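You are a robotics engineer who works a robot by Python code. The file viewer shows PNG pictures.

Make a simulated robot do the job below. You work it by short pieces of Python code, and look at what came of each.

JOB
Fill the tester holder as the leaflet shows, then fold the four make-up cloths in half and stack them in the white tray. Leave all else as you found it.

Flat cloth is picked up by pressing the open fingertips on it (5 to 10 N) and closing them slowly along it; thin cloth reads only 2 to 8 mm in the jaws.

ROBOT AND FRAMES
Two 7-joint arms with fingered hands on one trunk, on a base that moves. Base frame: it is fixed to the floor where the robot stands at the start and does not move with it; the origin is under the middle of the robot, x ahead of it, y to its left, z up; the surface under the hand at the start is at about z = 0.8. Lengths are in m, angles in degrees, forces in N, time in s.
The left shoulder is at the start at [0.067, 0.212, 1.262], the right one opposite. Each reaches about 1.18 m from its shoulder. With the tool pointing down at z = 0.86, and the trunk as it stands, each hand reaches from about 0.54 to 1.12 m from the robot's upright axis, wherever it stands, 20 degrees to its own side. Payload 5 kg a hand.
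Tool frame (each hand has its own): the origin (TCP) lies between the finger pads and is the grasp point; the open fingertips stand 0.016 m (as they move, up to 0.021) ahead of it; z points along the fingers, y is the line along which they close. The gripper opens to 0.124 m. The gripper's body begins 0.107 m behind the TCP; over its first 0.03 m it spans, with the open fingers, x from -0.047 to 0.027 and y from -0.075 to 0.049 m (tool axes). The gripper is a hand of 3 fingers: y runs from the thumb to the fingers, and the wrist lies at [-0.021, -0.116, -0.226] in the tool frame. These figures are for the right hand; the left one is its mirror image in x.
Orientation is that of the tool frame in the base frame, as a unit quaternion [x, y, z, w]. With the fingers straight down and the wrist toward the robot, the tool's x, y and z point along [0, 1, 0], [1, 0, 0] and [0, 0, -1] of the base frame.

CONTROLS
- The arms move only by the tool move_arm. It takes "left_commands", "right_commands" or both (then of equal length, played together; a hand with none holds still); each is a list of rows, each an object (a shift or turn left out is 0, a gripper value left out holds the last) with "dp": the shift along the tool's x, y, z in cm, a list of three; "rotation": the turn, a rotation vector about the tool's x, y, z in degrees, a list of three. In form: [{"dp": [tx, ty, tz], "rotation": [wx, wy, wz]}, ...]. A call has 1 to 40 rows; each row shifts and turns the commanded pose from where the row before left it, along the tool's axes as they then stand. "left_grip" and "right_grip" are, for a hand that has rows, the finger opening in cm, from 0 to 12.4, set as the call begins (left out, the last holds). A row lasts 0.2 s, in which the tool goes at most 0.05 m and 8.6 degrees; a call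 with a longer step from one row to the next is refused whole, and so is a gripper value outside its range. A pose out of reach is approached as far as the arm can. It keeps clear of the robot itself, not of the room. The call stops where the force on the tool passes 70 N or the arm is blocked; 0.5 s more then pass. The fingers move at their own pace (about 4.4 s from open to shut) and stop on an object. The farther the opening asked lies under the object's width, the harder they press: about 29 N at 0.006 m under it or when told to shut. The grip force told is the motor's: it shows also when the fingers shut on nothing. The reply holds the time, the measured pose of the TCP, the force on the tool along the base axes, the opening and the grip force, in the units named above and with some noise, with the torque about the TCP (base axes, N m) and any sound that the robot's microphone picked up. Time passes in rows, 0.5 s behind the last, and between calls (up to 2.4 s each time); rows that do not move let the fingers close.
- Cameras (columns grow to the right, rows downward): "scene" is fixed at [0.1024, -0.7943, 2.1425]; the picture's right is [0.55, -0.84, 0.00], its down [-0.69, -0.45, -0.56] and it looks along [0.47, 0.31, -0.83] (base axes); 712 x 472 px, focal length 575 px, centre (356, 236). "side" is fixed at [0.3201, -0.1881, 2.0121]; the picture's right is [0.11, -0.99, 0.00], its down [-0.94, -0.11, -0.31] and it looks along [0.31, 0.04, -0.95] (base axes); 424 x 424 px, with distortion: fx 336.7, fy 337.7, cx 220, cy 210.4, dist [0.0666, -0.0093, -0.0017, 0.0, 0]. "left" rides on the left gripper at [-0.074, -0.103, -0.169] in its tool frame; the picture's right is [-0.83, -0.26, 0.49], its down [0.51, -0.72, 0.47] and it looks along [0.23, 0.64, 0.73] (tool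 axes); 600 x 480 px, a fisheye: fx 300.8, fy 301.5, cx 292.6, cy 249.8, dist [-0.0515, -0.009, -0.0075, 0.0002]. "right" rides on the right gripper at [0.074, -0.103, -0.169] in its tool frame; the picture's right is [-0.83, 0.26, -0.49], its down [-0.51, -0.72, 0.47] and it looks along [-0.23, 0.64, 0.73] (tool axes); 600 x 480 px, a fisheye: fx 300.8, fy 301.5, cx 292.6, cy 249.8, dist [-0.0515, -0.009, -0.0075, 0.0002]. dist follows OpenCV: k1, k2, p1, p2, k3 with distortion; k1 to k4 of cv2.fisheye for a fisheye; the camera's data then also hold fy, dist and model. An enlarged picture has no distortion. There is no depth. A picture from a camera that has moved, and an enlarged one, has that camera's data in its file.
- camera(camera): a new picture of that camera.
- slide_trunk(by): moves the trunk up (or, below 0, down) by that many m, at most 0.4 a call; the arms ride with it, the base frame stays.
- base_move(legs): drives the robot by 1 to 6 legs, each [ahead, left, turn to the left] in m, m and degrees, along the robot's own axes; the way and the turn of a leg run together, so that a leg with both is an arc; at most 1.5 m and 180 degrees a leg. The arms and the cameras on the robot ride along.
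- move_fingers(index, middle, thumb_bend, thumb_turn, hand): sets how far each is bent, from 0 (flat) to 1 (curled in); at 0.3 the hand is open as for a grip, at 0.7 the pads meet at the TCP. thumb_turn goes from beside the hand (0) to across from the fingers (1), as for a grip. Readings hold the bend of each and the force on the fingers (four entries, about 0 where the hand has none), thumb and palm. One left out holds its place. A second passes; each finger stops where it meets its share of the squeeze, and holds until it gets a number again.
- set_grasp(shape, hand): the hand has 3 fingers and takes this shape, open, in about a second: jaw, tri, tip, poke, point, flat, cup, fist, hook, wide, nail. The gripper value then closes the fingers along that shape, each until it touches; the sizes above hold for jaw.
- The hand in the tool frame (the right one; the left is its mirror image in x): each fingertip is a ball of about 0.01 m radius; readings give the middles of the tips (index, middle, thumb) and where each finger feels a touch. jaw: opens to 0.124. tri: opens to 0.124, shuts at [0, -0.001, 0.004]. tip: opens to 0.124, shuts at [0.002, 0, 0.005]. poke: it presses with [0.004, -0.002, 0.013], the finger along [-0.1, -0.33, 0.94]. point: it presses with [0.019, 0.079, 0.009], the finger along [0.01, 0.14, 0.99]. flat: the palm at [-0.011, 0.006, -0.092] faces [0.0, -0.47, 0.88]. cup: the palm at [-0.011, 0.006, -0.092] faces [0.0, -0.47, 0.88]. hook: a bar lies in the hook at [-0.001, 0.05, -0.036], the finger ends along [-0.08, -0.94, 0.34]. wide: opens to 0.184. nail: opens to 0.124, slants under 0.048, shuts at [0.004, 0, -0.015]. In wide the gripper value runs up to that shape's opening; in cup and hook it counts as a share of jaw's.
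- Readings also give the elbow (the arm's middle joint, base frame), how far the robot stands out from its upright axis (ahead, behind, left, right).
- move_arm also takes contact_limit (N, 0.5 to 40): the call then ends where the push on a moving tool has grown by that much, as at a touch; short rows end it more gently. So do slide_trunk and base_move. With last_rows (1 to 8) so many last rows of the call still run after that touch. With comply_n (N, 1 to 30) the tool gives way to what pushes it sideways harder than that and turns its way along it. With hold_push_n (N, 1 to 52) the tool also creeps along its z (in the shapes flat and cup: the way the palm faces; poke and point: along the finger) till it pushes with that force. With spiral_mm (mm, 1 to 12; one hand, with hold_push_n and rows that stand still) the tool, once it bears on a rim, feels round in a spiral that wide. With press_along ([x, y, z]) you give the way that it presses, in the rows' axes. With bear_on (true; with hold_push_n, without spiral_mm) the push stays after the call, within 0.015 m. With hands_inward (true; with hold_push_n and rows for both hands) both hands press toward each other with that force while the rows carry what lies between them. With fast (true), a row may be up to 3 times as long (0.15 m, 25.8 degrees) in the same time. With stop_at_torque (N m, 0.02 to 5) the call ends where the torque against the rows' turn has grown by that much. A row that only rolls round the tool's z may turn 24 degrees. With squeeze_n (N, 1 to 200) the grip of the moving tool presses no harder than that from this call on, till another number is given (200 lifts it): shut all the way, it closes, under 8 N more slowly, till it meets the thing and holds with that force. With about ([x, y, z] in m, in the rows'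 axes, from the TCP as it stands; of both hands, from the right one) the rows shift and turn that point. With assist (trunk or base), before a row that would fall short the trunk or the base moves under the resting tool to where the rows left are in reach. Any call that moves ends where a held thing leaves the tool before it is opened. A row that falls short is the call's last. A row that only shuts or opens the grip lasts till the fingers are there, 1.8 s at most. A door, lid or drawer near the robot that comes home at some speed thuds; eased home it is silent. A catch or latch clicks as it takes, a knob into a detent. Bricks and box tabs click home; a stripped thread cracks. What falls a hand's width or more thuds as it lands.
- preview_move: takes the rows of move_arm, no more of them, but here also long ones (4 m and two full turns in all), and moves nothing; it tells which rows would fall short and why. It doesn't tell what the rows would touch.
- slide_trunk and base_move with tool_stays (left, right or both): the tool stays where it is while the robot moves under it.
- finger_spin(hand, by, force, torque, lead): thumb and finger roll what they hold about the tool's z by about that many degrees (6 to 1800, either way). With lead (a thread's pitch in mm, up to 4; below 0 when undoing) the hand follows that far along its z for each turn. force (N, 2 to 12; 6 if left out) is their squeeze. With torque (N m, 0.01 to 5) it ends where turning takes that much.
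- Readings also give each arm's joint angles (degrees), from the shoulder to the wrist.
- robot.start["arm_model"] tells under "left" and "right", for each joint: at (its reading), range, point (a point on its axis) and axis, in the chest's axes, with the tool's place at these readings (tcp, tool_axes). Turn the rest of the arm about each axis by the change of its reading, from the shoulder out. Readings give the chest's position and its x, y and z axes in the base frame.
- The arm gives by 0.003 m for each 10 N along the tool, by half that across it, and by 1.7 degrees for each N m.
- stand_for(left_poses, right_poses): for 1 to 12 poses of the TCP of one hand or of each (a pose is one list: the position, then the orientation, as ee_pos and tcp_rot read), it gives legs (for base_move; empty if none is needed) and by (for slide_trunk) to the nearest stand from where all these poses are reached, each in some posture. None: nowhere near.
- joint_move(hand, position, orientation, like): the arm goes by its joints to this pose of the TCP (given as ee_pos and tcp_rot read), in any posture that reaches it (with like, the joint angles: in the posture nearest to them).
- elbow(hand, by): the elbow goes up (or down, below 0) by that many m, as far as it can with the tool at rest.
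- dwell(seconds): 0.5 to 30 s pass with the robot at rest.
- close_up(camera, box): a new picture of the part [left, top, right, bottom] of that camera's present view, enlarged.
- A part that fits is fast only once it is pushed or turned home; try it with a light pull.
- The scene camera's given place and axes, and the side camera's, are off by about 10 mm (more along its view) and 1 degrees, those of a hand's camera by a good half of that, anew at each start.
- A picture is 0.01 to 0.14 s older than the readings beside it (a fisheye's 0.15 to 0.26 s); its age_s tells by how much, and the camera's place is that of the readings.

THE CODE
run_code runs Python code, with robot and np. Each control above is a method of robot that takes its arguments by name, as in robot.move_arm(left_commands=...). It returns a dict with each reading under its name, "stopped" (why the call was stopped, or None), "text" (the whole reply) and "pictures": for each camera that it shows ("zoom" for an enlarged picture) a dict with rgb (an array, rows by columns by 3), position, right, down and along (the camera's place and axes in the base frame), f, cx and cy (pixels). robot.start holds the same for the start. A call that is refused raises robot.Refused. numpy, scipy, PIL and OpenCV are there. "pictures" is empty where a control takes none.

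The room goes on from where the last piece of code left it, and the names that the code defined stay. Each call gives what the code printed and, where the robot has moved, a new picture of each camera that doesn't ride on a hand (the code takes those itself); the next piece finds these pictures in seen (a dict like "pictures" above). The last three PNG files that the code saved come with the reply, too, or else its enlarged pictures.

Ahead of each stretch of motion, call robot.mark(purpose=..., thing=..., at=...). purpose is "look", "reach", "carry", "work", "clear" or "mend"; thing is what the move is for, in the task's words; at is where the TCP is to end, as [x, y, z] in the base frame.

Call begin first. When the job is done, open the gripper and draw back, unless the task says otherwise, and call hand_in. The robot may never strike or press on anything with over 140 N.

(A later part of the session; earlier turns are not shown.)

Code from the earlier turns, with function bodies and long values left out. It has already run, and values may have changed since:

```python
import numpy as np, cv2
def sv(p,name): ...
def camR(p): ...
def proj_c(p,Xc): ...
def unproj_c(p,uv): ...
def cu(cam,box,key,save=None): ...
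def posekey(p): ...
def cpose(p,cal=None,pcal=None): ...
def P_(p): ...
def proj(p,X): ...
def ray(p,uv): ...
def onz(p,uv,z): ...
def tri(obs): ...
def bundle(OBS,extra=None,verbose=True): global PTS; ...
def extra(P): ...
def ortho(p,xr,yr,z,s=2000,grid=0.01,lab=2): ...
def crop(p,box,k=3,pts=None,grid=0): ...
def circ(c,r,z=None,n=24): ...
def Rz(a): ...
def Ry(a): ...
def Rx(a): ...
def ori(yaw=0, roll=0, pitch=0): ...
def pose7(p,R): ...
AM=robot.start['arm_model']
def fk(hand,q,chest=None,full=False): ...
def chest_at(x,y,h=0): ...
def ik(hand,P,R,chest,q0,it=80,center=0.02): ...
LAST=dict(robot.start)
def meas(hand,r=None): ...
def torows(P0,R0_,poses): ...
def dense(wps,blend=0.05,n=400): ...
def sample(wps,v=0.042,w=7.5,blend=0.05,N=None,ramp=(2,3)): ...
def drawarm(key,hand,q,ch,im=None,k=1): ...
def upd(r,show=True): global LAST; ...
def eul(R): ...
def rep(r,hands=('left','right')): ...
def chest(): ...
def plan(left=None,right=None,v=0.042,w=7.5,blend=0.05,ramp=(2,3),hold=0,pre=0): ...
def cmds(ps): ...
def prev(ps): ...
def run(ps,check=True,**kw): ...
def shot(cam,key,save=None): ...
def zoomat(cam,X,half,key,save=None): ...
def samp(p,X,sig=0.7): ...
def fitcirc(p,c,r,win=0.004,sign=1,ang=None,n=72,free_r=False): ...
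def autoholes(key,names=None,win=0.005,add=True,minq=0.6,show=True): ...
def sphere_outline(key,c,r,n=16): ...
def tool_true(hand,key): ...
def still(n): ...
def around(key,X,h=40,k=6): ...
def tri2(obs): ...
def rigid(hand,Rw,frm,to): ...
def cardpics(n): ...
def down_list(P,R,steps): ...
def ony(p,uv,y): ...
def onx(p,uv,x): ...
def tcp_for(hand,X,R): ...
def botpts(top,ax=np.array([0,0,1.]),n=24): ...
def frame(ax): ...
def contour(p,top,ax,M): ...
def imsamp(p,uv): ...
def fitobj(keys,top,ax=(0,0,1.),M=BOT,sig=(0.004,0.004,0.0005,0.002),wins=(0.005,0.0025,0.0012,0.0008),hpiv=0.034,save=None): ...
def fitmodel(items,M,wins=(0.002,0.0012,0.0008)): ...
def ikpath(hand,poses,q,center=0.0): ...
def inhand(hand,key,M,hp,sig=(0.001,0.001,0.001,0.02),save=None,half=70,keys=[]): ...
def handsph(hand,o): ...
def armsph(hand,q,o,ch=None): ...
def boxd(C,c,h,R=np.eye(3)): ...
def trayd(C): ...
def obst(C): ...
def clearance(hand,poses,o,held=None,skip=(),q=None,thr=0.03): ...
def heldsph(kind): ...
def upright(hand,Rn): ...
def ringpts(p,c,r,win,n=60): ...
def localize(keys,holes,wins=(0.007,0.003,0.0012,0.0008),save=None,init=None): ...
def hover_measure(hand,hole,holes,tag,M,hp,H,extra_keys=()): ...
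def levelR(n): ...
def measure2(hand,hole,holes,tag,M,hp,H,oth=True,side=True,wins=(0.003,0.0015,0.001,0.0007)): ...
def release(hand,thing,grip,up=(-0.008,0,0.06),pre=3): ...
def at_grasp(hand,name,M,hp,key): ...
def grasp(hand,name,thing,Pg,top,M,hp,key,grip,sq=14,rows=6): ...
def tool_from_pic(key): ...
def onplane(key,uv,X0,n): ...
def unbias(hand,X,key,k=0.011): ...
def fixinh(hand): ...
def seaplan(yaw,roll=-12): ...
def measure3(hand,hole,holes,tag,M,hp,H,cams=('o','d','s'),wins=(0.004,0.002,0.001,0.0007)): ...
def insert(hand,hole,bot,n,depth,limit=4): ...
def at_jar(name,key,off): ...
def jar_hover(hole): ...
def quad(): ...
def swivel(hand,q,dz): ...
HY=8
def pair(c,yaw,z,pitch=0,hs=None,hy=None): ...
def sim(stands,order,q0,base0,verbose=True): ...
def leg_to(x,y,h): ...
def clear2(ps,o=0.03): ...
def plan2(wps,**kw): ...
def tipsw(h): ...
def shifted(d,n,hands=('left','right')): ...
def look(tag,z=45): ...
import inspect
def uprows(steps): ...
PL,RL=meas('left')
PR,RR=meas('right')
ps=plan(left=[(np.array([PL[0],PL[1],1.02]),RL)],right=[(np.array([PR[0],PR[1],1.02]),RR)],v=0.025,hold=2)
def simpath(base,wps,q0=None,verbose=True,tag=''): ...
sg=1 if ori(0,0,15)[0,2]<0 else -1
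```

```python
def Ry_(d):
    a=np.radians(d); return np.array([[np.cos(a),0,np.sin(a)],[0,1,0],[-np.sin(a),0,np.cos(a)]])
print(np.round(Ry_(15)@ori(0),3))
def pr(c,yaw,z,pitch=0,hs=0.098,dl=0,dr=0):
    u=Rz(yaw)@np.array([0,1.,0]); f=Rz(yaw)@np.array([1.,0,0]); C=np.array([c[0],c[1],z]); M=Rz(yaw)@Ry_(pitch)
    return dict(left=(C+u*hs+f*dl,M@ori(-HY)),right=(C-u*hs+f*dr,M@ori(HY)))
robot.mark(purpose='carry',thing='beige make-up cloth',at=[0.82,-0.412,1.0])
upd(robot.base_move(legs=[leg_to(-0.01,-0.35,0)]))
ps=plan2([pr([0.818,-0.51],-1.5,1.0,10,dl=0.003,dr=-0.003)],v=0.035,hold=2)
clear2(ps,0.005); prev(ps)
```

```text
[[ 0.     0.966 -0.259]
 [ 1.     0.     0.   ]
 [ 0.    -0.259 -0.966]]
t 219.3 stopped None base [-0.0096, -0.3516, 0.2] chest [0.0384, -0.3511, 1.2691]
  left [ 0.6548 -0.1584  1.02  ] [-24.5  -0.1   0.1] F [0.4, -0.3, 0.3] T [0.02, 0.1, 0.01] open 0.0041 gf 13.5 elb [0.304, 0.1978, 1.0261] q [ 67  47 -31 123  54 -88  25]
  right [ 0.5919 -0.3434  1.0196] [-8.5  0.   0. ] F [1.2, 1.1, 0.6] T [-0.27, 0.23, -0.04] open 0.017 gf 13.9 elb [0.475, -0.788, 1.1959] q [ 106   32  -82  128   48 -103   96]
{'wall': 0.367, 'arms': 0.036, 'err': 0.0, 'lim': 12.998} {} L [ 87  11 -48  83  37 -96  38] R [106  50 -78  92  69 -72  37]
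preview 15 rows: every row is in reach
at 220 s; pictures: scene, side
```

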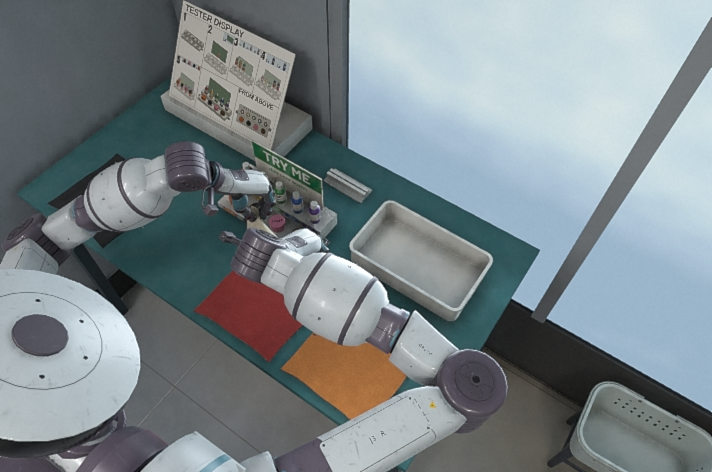

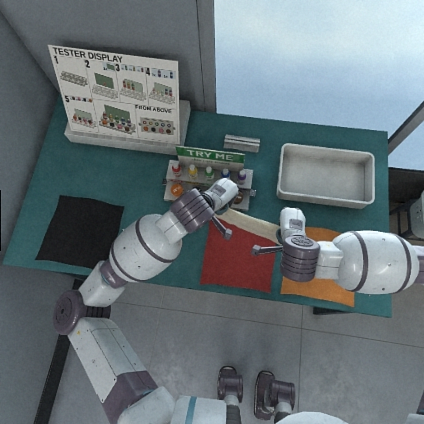

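```python
r=run(ps)
look('m6')
zoomat('side',np.array([0.86,-0.51,0.9]),75,'m6s','c.png')
```

```text
preview 15 rows: every row is in reach
t 223.3 stopped None base [-0.0096, -0.3516, 0.2] chest [0.0381, -0.3516, 1.2699]
  left [ 0.8231 -0.4126  0.9993] [-9.3 -1.4  9.9] F [0.3, -0.4, 0.0] T [0.02, 0.01, -0.01] open 0.0036 gf 13.7 elb [0.4869, -0.0669, 1.0641] q [ 88  12 -50  83  38 -95  39]
  right [ 0.8128 -0.6077  0.9997] [6.2 1.2 9.8] F [0.9, 0.9, 0.5] T [-0.23, 0.17, 0.01] open 0.0168 gf 14.0 elb [0.3869, -0.9069, 1.2111] q [105  50 -78  92  69 -72  37]
  > left_mean force: [0.56, -0.65, 0.0]
  > right_mean force: [1.05, 0.94, 0.39]
  > left joints allow a turn about the tool's z of: [120.0, -120.0]
  > right joints allow a turn about the tool's z of: [160.0, -130.0]
at 224 s; pictures: scene, side, b.png, a.png, c.png
```

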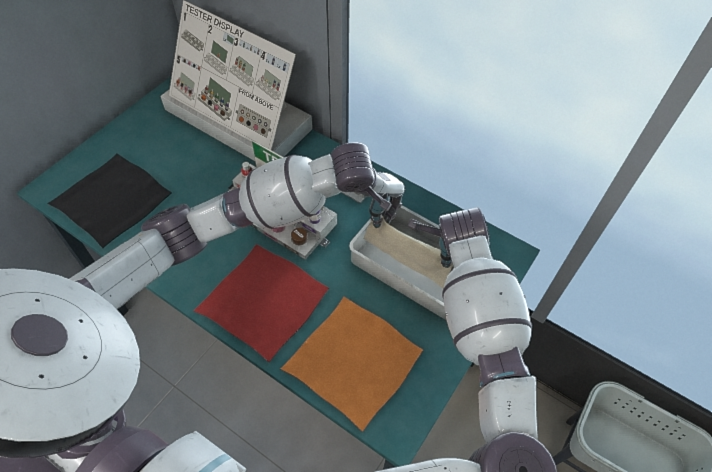

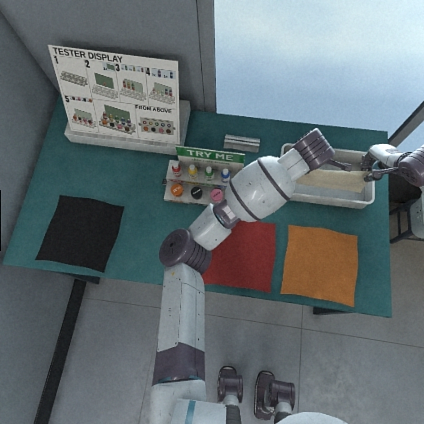

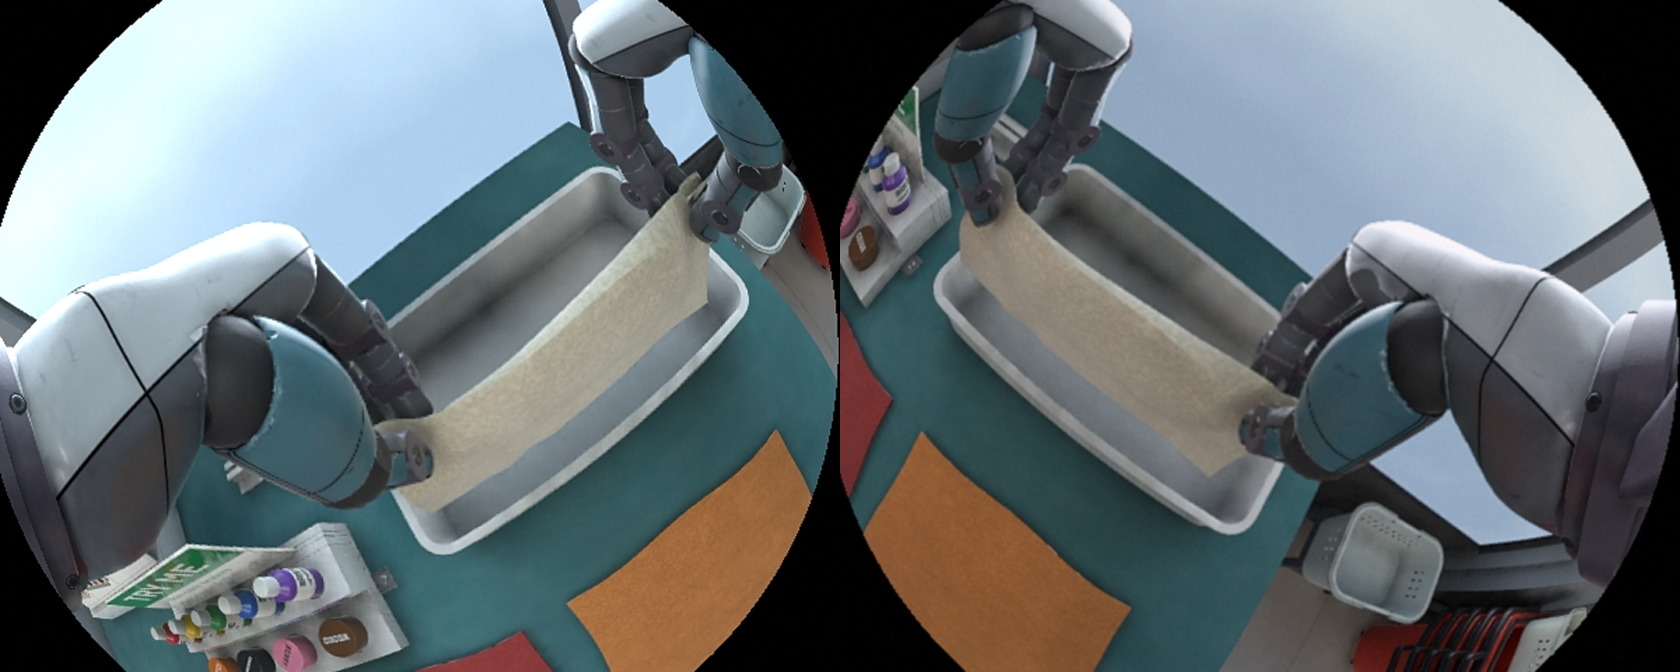

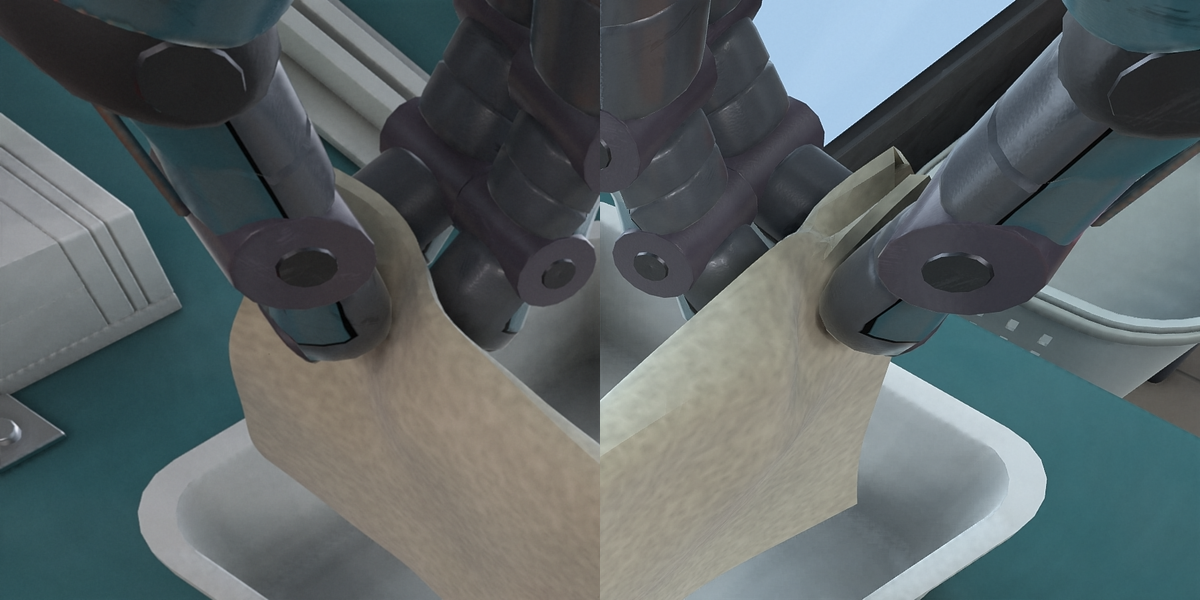

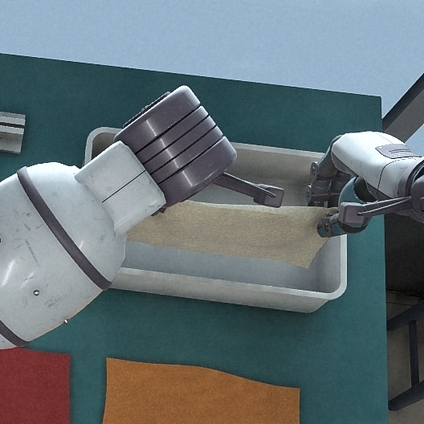

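```python
print(tri([('Lm6',(433/1.4,512/1.4)),('Rm6',(120/1.4,258/1.4))]))
print(tri([('Lm6',(707/1.4,302/1.4)),('Rm6',(368/1.4,477/1.4))]))
a=ortho('Lm6',(0.74,1.0),(-0.70,-0.32),0.888,s=2000)
b=ortho('Rm6',(0.74,1.0),(-0.70,-0.32),0.888,s=2000)
c=ortho('Lm6',(0.74,1.0),(-0.70,-0.32),0.811,s=2000)
d=ortho('Rm6',(0.74,1.0),(-0.70,-0.32),0.811,s=2000)
sv(np.vstack([np.hstack([a,b]),np.hstack([c,d])]),'a.png')
```

```text
[ 0.8011 -0.3886  0.9404]
[ 0.7932 -0.6176  0.9196]
at 224 s; pictures: a.png
```

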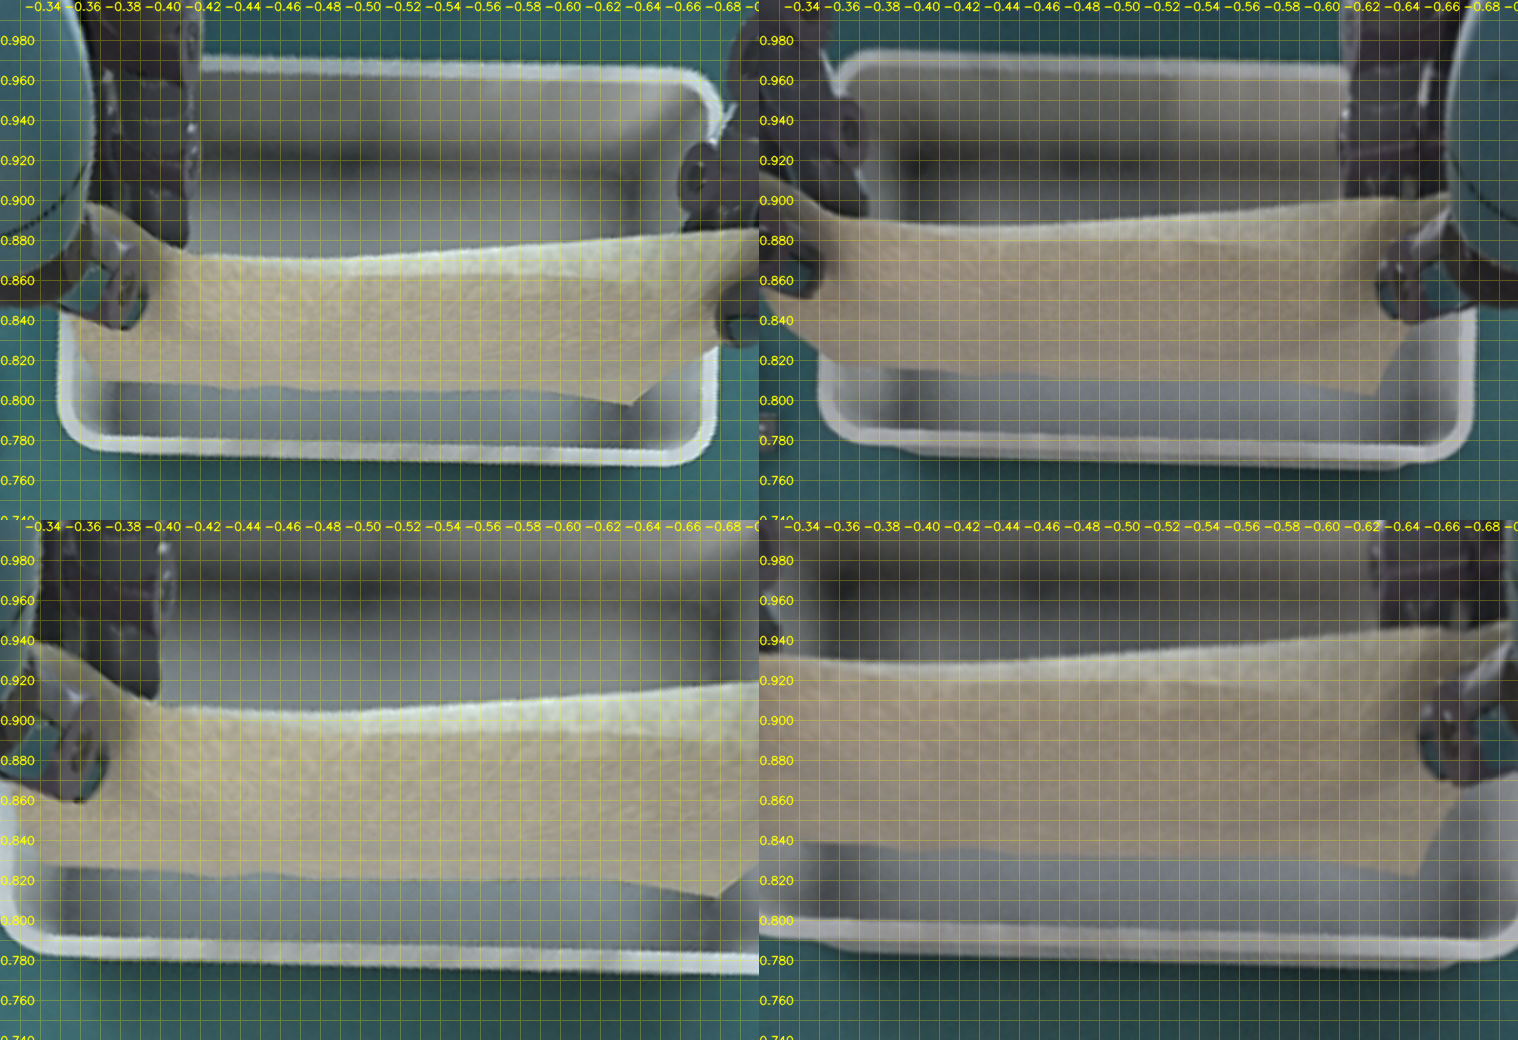

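```python
robot.mark(purpose='work',thing='beige make-up cloth',at=[0.805,-0.415,0.92])
TY=-0.513
def tp(x,z,p=18,b=None,**k):
    w=pr([x,TY-(x-0.87)*0.026],-1.5,z,p,**k)
    if b is not None: w['b']=b
    return w
K=dict(dl=0.003,dr=-0.003)
ps=plan2([tp(0.742,0.988,14,0.02,**K),tp(0.742,0.94,18,0.02,**K),tp(0.79,0.932,18,0.02,**K),tp(0.803,0.918,18,**K)],v=0.018,hold=2)
clear2(ps,0.005)
r=run(ps)
look('m7')
zoomat('side',np.array([0.83,-0.51,0.88]),75,'m7s','c.png')
```

```text
{'wall': 0.606, 'arms': 0.037, 'err': 0.0, 'lim': 13.51} {('l', 'tray'): (0.023, 'hand', 14), ('r', 'tray'): (0.02, 'hand', 12)} L [ 84  11 -51  78  40 -94  38] R [101  48 -80  88  72 -71  35]
preview 15 rows: every row is in reach
t 226.8 stopped None base [-0.0096, -0.3516, 0.2] chest [0.0387, -0.3517, 1.2686]
  left [ 0.8091 -0.4135  0.919 ] [-9.1 -2.5 18. ] F [0.5, -0.5, 0.0] T [0.03, 0.06, -0.01] open 0.0036 gf 14.7 elb [0.4751, -0.077, 1.0338] q [ 84  11 -51  78  40 -94  38]
  right [ 0.797  -0.6089  0.918 ] [ 6.3  2.8 17.9] F [0.7, 0.6, 0.6] T [-0.18, 0.12, 0.03] open 0.0167 gf 14.1 elb [0.394, -0.8948, 1.1831] q [102  48 -81  88  73 -71  34]
  > left_mean force: [0.57, -0.64, -0.01]
  > right_mean force: [0.91, 0.79, 0.52]
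  > left joints allow a turn about the tool's z of: [100.0, -100.0]
  > right joints allow a turn about the tool's z of: [140.0, -120.0]
at 227 s; pictures: scene, side, b.png, a.png, c.png
```

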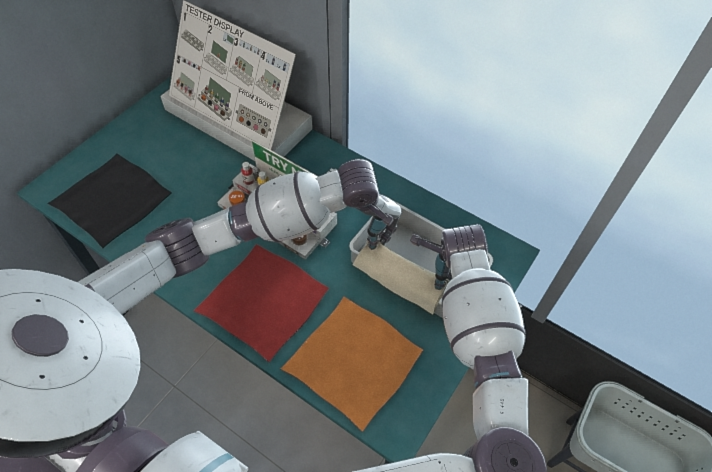

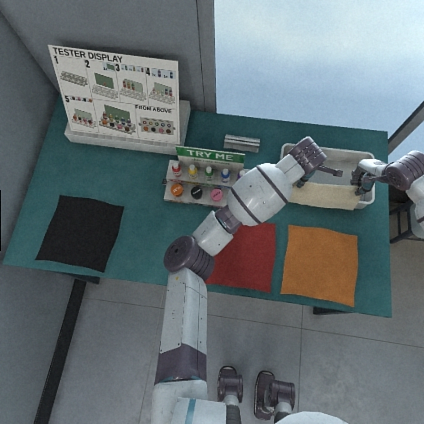

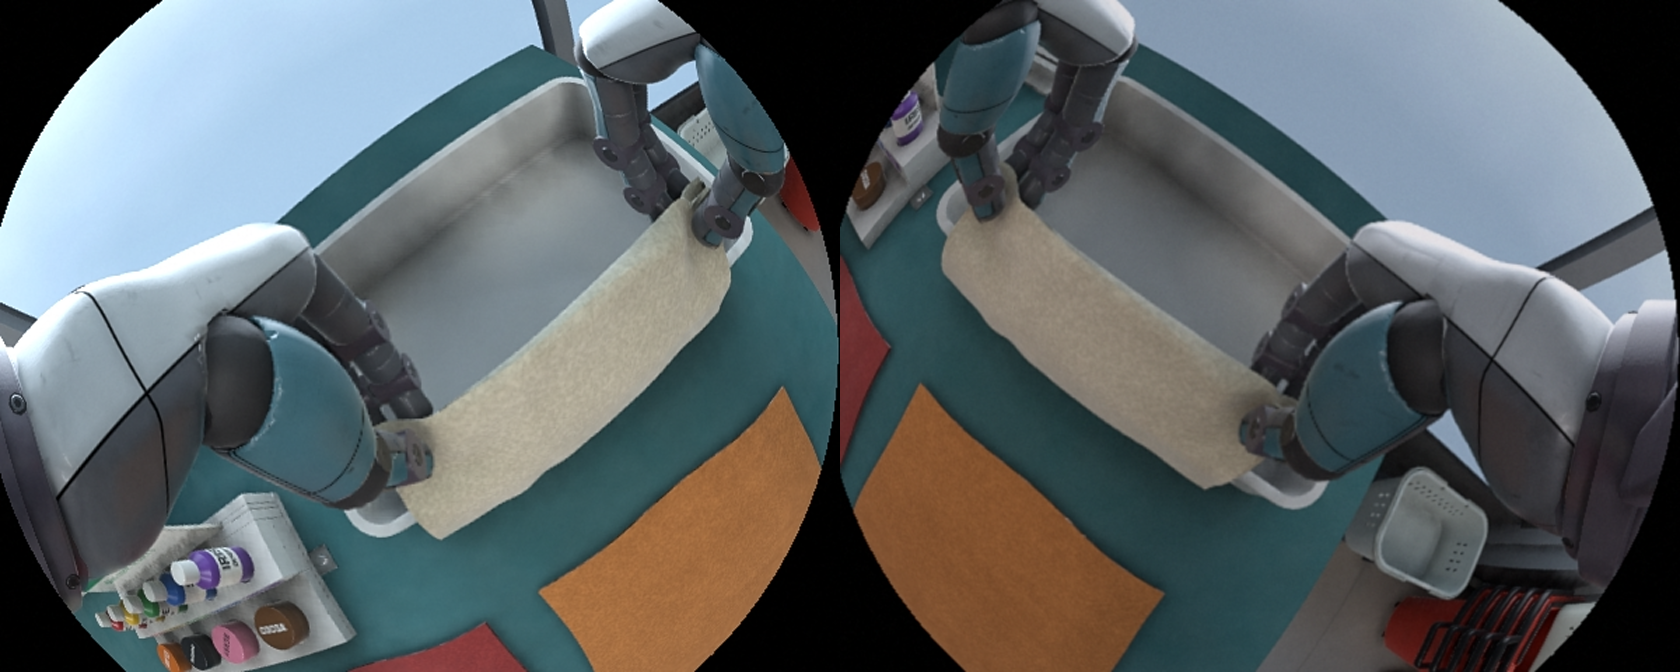

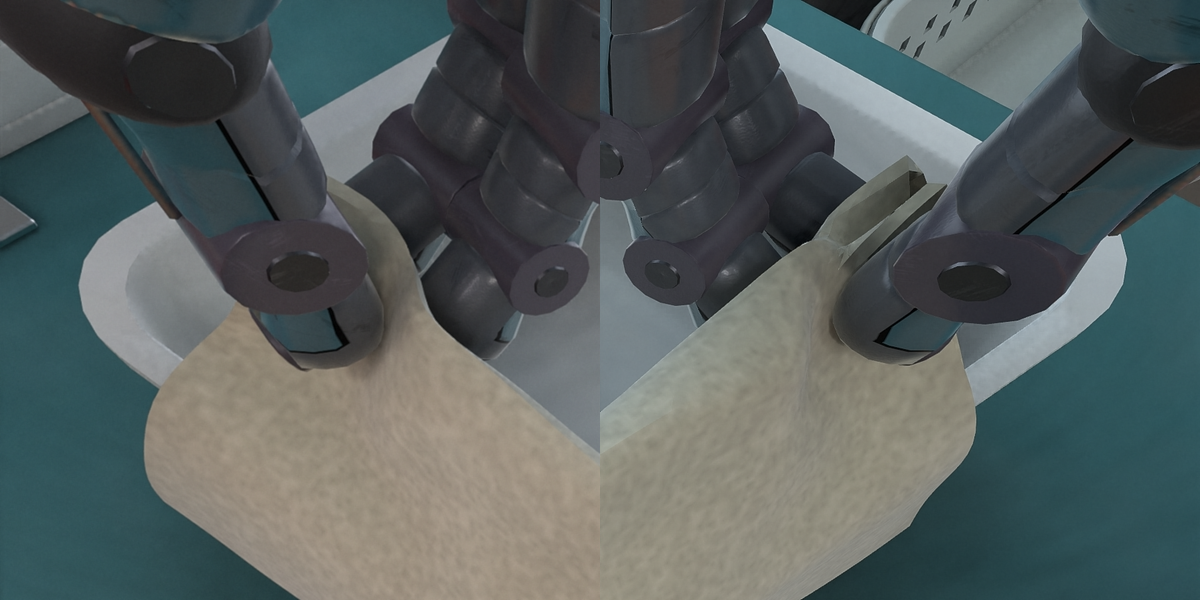

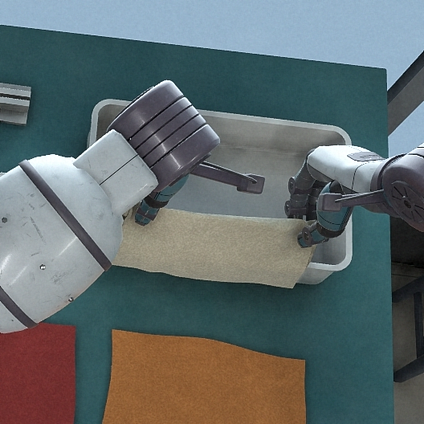

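```python
robot.mark(purpose='carry',thing='beige make-up cloth',at=[0.875,-0.415,0.84])
ps=plan2([tp(0.826,0.888,18,0.01,**K),tp(0.843,0.858,18,0.01,**K),tp(0.872,0.840,18,**K)],v=0.012,hold=2)
clear2(ps,0.005)
r=run(ps)
look('m8')
zoomat('side',np.array([0.86,-0.51,0.86]),75,'m8s','c.png')
```

```text
{'wall': 0.635, 'arms': 0.038, 'err': 0.0, 'lim': 21.233} {('l', 'tray'): (0.015, 'hand', 13), ('r', 'tray'): (0.014, 'hand', 2), ('l', 'table'): (0.014, 'hand', 13), ('r', 'table'): (0.014, 'hand', 13)} L [ 86   6 -52  59  39 -82  30] R [ 98  39 -82  70  72 -65  27]
preview 14 rows: every row is in reach
t 229.8 stopped None base [-0.0096, -0.3516, 0.2] chest [0.0383, -0.3515, 1.2693]
  left [ 0.8778 -0.4151  0.8401] [-9.1 -2.2 17.6] F [0.7, -0.7, 0.2] T [0.01, 0.12, -0.03] open 0.0036 gf 14.2 elb [0.4821, -0.1231, 1.04] q [ 85   5 -52  59  38 -82  30]
  right [ 0.8666 -0.6111  0.84  ] [ 6.3  2.5 17.8] F [0.9, 1.4, 0.6] T [-0.28, 0.16, 0.02] open 0.0167 gf 14.3 elb [0.4341, -0.8382, 1.1481] q [ 98  39 -81  70  72 -65  26]
  > left_mean force: [0.49, -0.91, 0.13]
  > right_mean force: [1.03, 1.31, 0.45]
  > left joints allow a turn about the tool's z of: [60.0, -70.0]
  > right joints allow a turn about the tool's z of: [90.0, -70.0]
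at 230 s; pictures: scene, side, b.png, a.png, c.png
```

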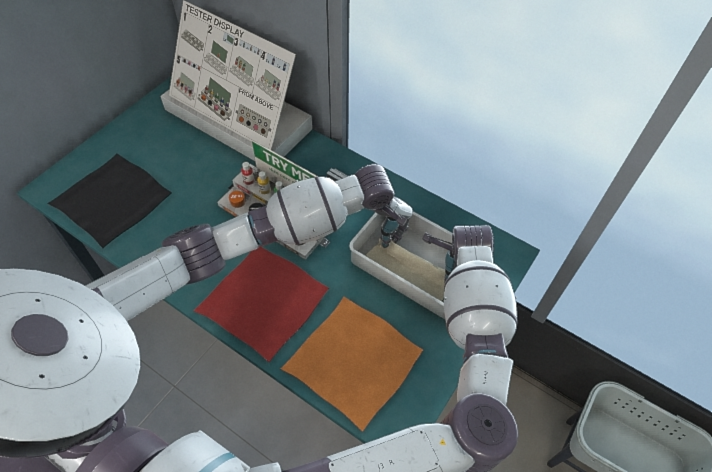

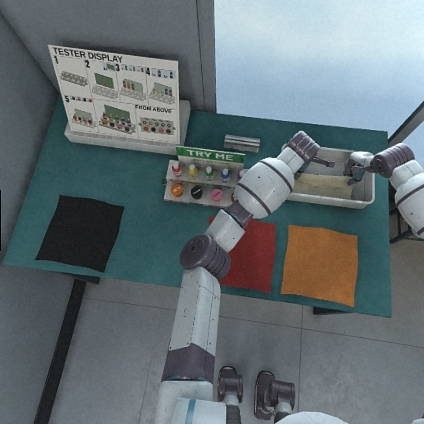

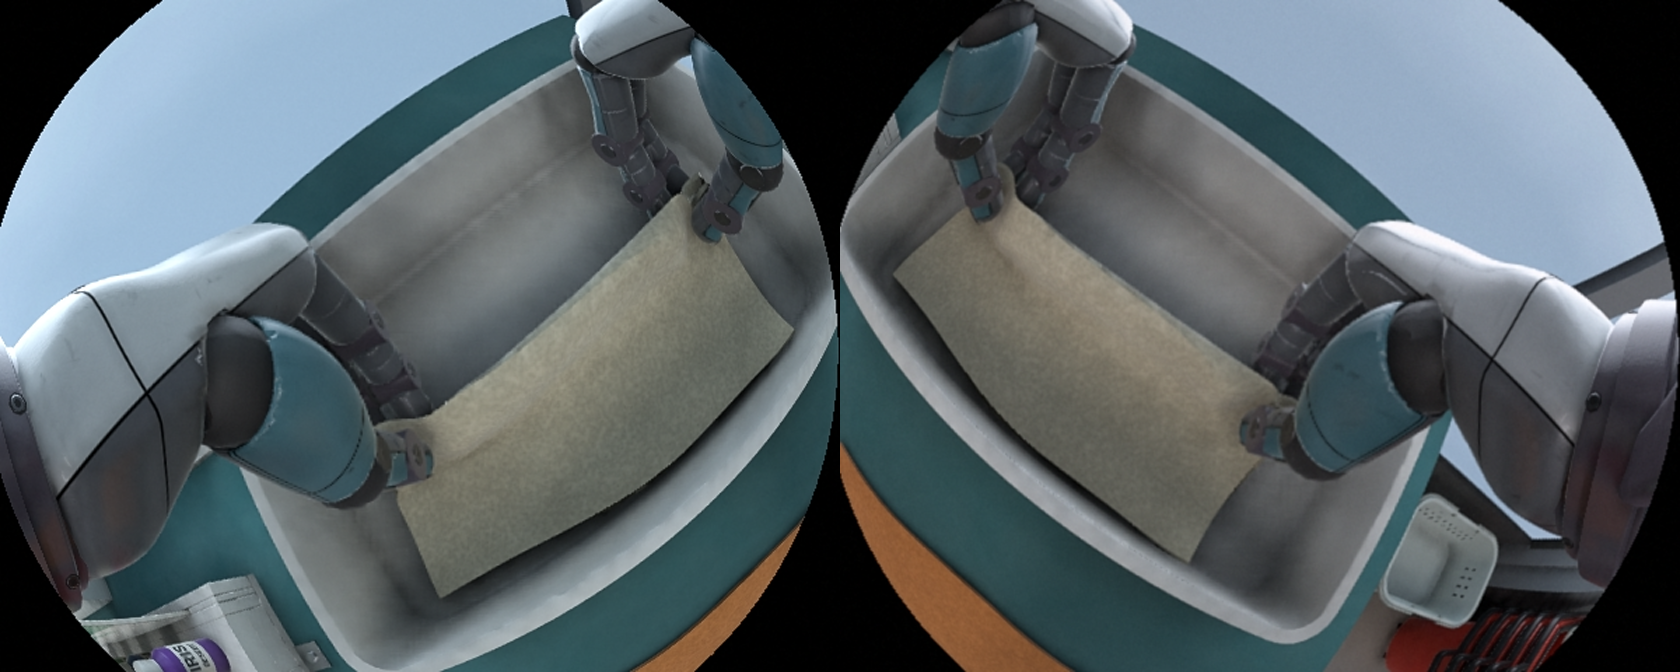

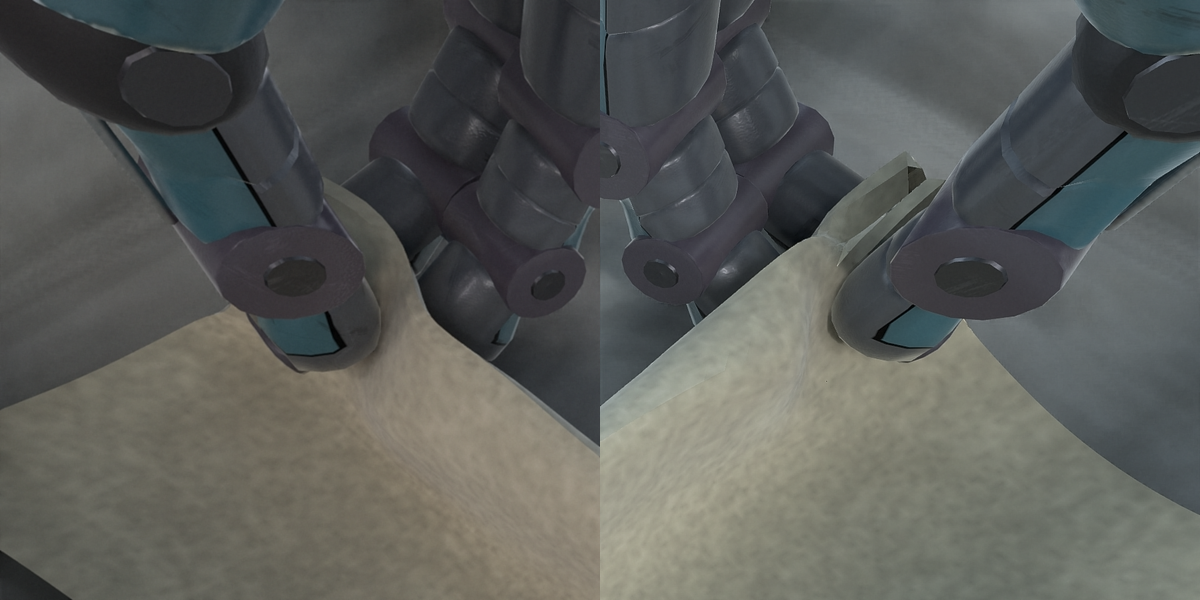

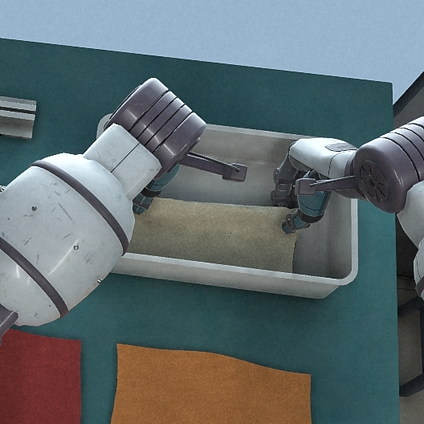

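```python
print('corners',tri([('Lm8',(441/1.4,598/1.4)),('Rm8',(53/1.4,273/1.4))]),tri([('Lm8',(794/1.4,329/1.4)),('Rm8',(350/1.4,563/1.4))]))
sv(np.hstack([crop('Lm8',[180,140,330,330],4),crop('Rm8',[60,0,220,190],4)]),'a.png')
a=ortho('Lm8',(0.76,1.0),(-0.70,-0.32),0.888,s=2000)
b=ortho('Rm8',(0.76,1.0),(-0.70,-0.32),0.888,s=2000)
c=ortho('Lm8',(0.76,1.0),(-0.70,-0.32),0.813,s=2000)
d=ortho('Rm8',(0.76,1.0),(-0.70,-0.32),0.813,s=2000)
sv(np.vstack([np.hstack([a,b]),np.hstack([c,d])]),'b.png')
```

```text
corners [ 0.8022 -0.3824  0.8283] [ 0.7844 -0.6174  0.8378]
at 230 s; pictures: a.png, b.png
```

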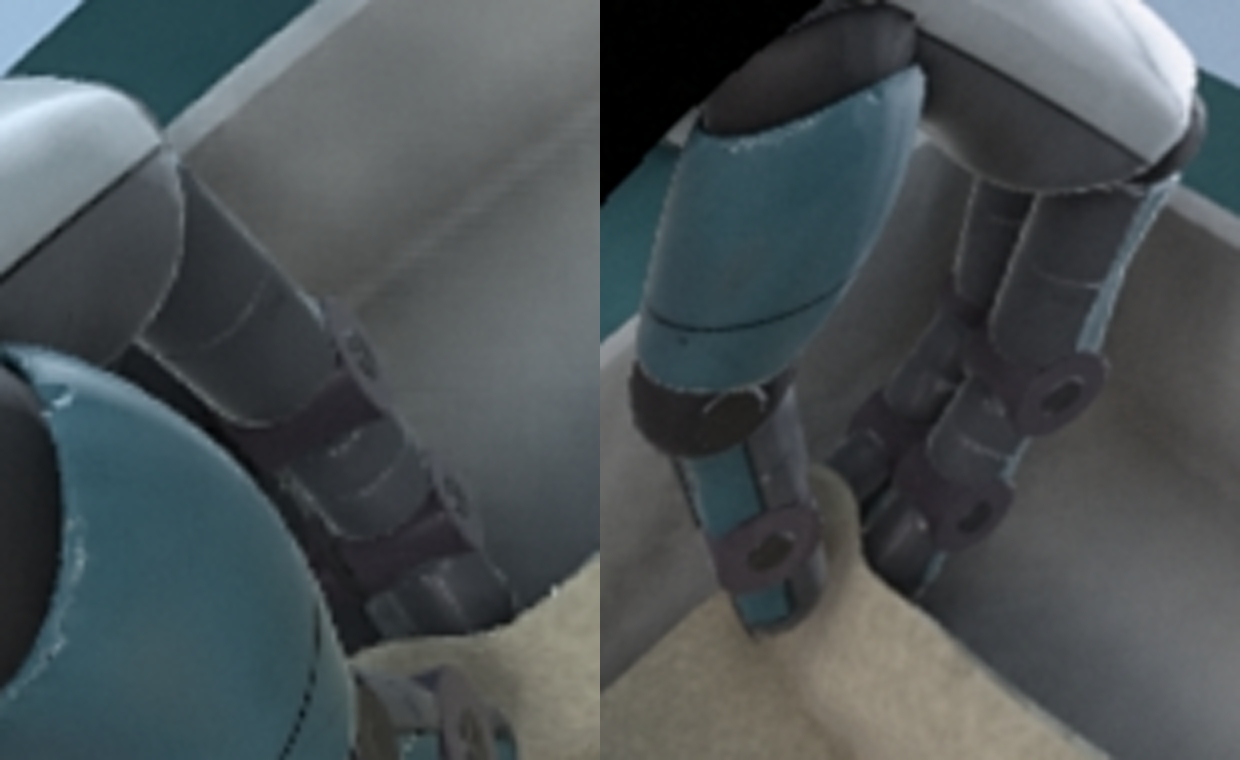

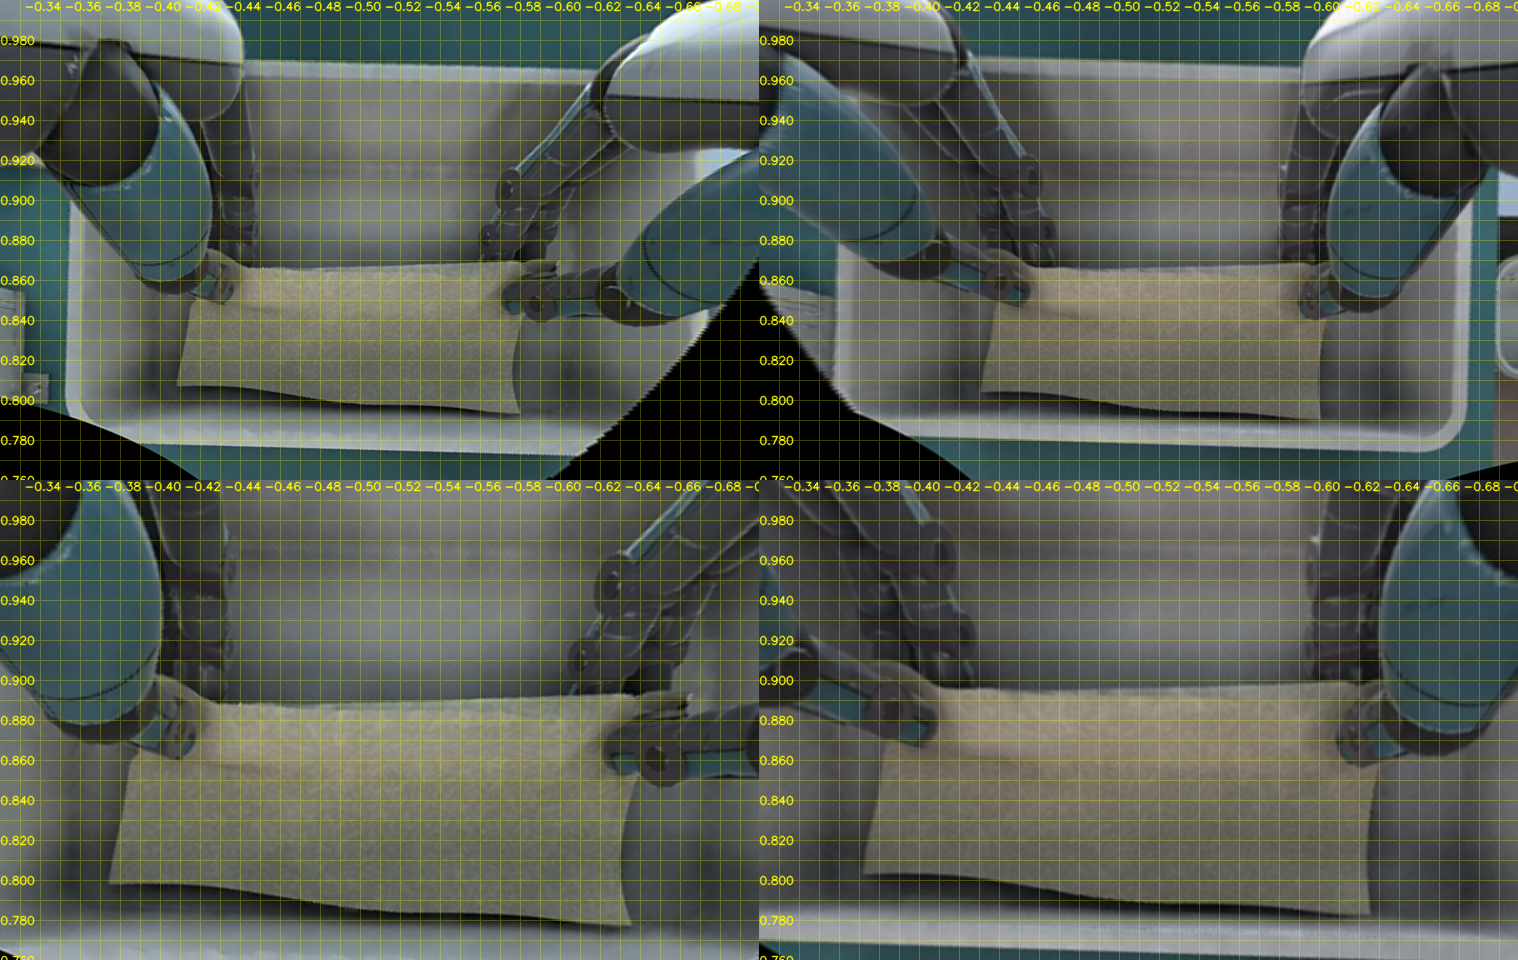

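```python
robot.mark(purpose='work',thing='beige make-up cloth',at=[0.887,-0.415,0.838])
ps=plan2([tp(0.885,0.838,14,dl=0.0,dr=0.0)],v=0.006,ramp=(1,1))
r=run(ps)
robot.mark(purpose='clear',thing='beige make-up cloth',at=[0.89,-0.415,0.93])
def rows_from(wl):
    return {h:[w[h] for w in wl] for h in('left','right')}
seq=[(0.886,0.838,12),(0.888,0.838,9),(0.891,0.838,5),(0.895,0.838,0),(0.900,0.839,-5),(0.905,0.841,-10),(0.908,0.848,-12),(0.908,0.865,-12),(0.905,0.89,-10),(0.898,0.915,-6),(0.89,0.93,-3),(0.89,0.93,-3),(0.89,0.93,-3)]
ps=rows_from([tp(*s) for s in seq])
r=run(ps,left_grip=2.6,right_grip=2.8)
look('m9')
zoomat('side',np.array([0.86,-0.51,0.86]),75,'m9s','c.png')
```

```text
preview 4 rows: every row is in reach
t 231.0 stopped None base [-0.0096, -0.3516, 0.2] chest [0.0385, -0.3514, 1.2693]
  left [ 0.8869 -0.4155  0.8377] [-9.2 -2.1 14.2] F [0.6, -0.9, 0.2] T [0.08, 0.12, 0.0] open 0.0036 gf 14.4 elb [0.479, -0.1178, 1.0341] q [ 84   6 -52  60  36 -79  31]
  right [ 0.8826 -0.6109  0.8374] [ 6.4  1.9 14.1] F [0.9, 1.1, 0.5] T [-0.26, 0.19, 0.02] open 0.0167 gf 13.7 elb [0.4341, -0.8359, 1.1451] q [ 97  39 -81  70  69 -62  27]
  > left joints allow a turn about the tool's z of: [70.0, -70.0]
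  > right joints allow a turn about the tool's z of: [100.0, -70.0]
preview 13 rows: every row is in reach
t 234.1 stopped None base [-0.0096, -0.3516, 0.2] chest [0.0383, -0.3515, 1.269]
  left [ 0.892  -0.4156  0.9297] [-9.8  0.3 -3.1] F [0.4, -0.1, 0.3] T [0.03, 0.09, 0.01] open 0.0275 gf 0.1 elb [0.4722, -0.068, 1.031] q [ 84  12 -53  78  27 -77  38]
  right [ 0.8869 -0.6118  0.9309] [ 6.3 -0.3 -3.4] F [0.7, 0.5, 0.3] T [-0.2, 0.12, -0.02] open 0.0275 gf 0.2 elb [0.3941, -0.8929, 1.1709] q [ 99  48 -80  87  54 -55  41]
  > left_mean force: [0.24, -0.03, 0.1]
  > right_mean force: [0.79, 0.65, 0.45]
  > left joints allow a turn about the tool's z of: [100.0, -110.0]
  > right joints allow a turn about the tool's z of: [160.0, -120.0]
at 234 s; pictures: scene, side, b.png, a.png, c.png
```

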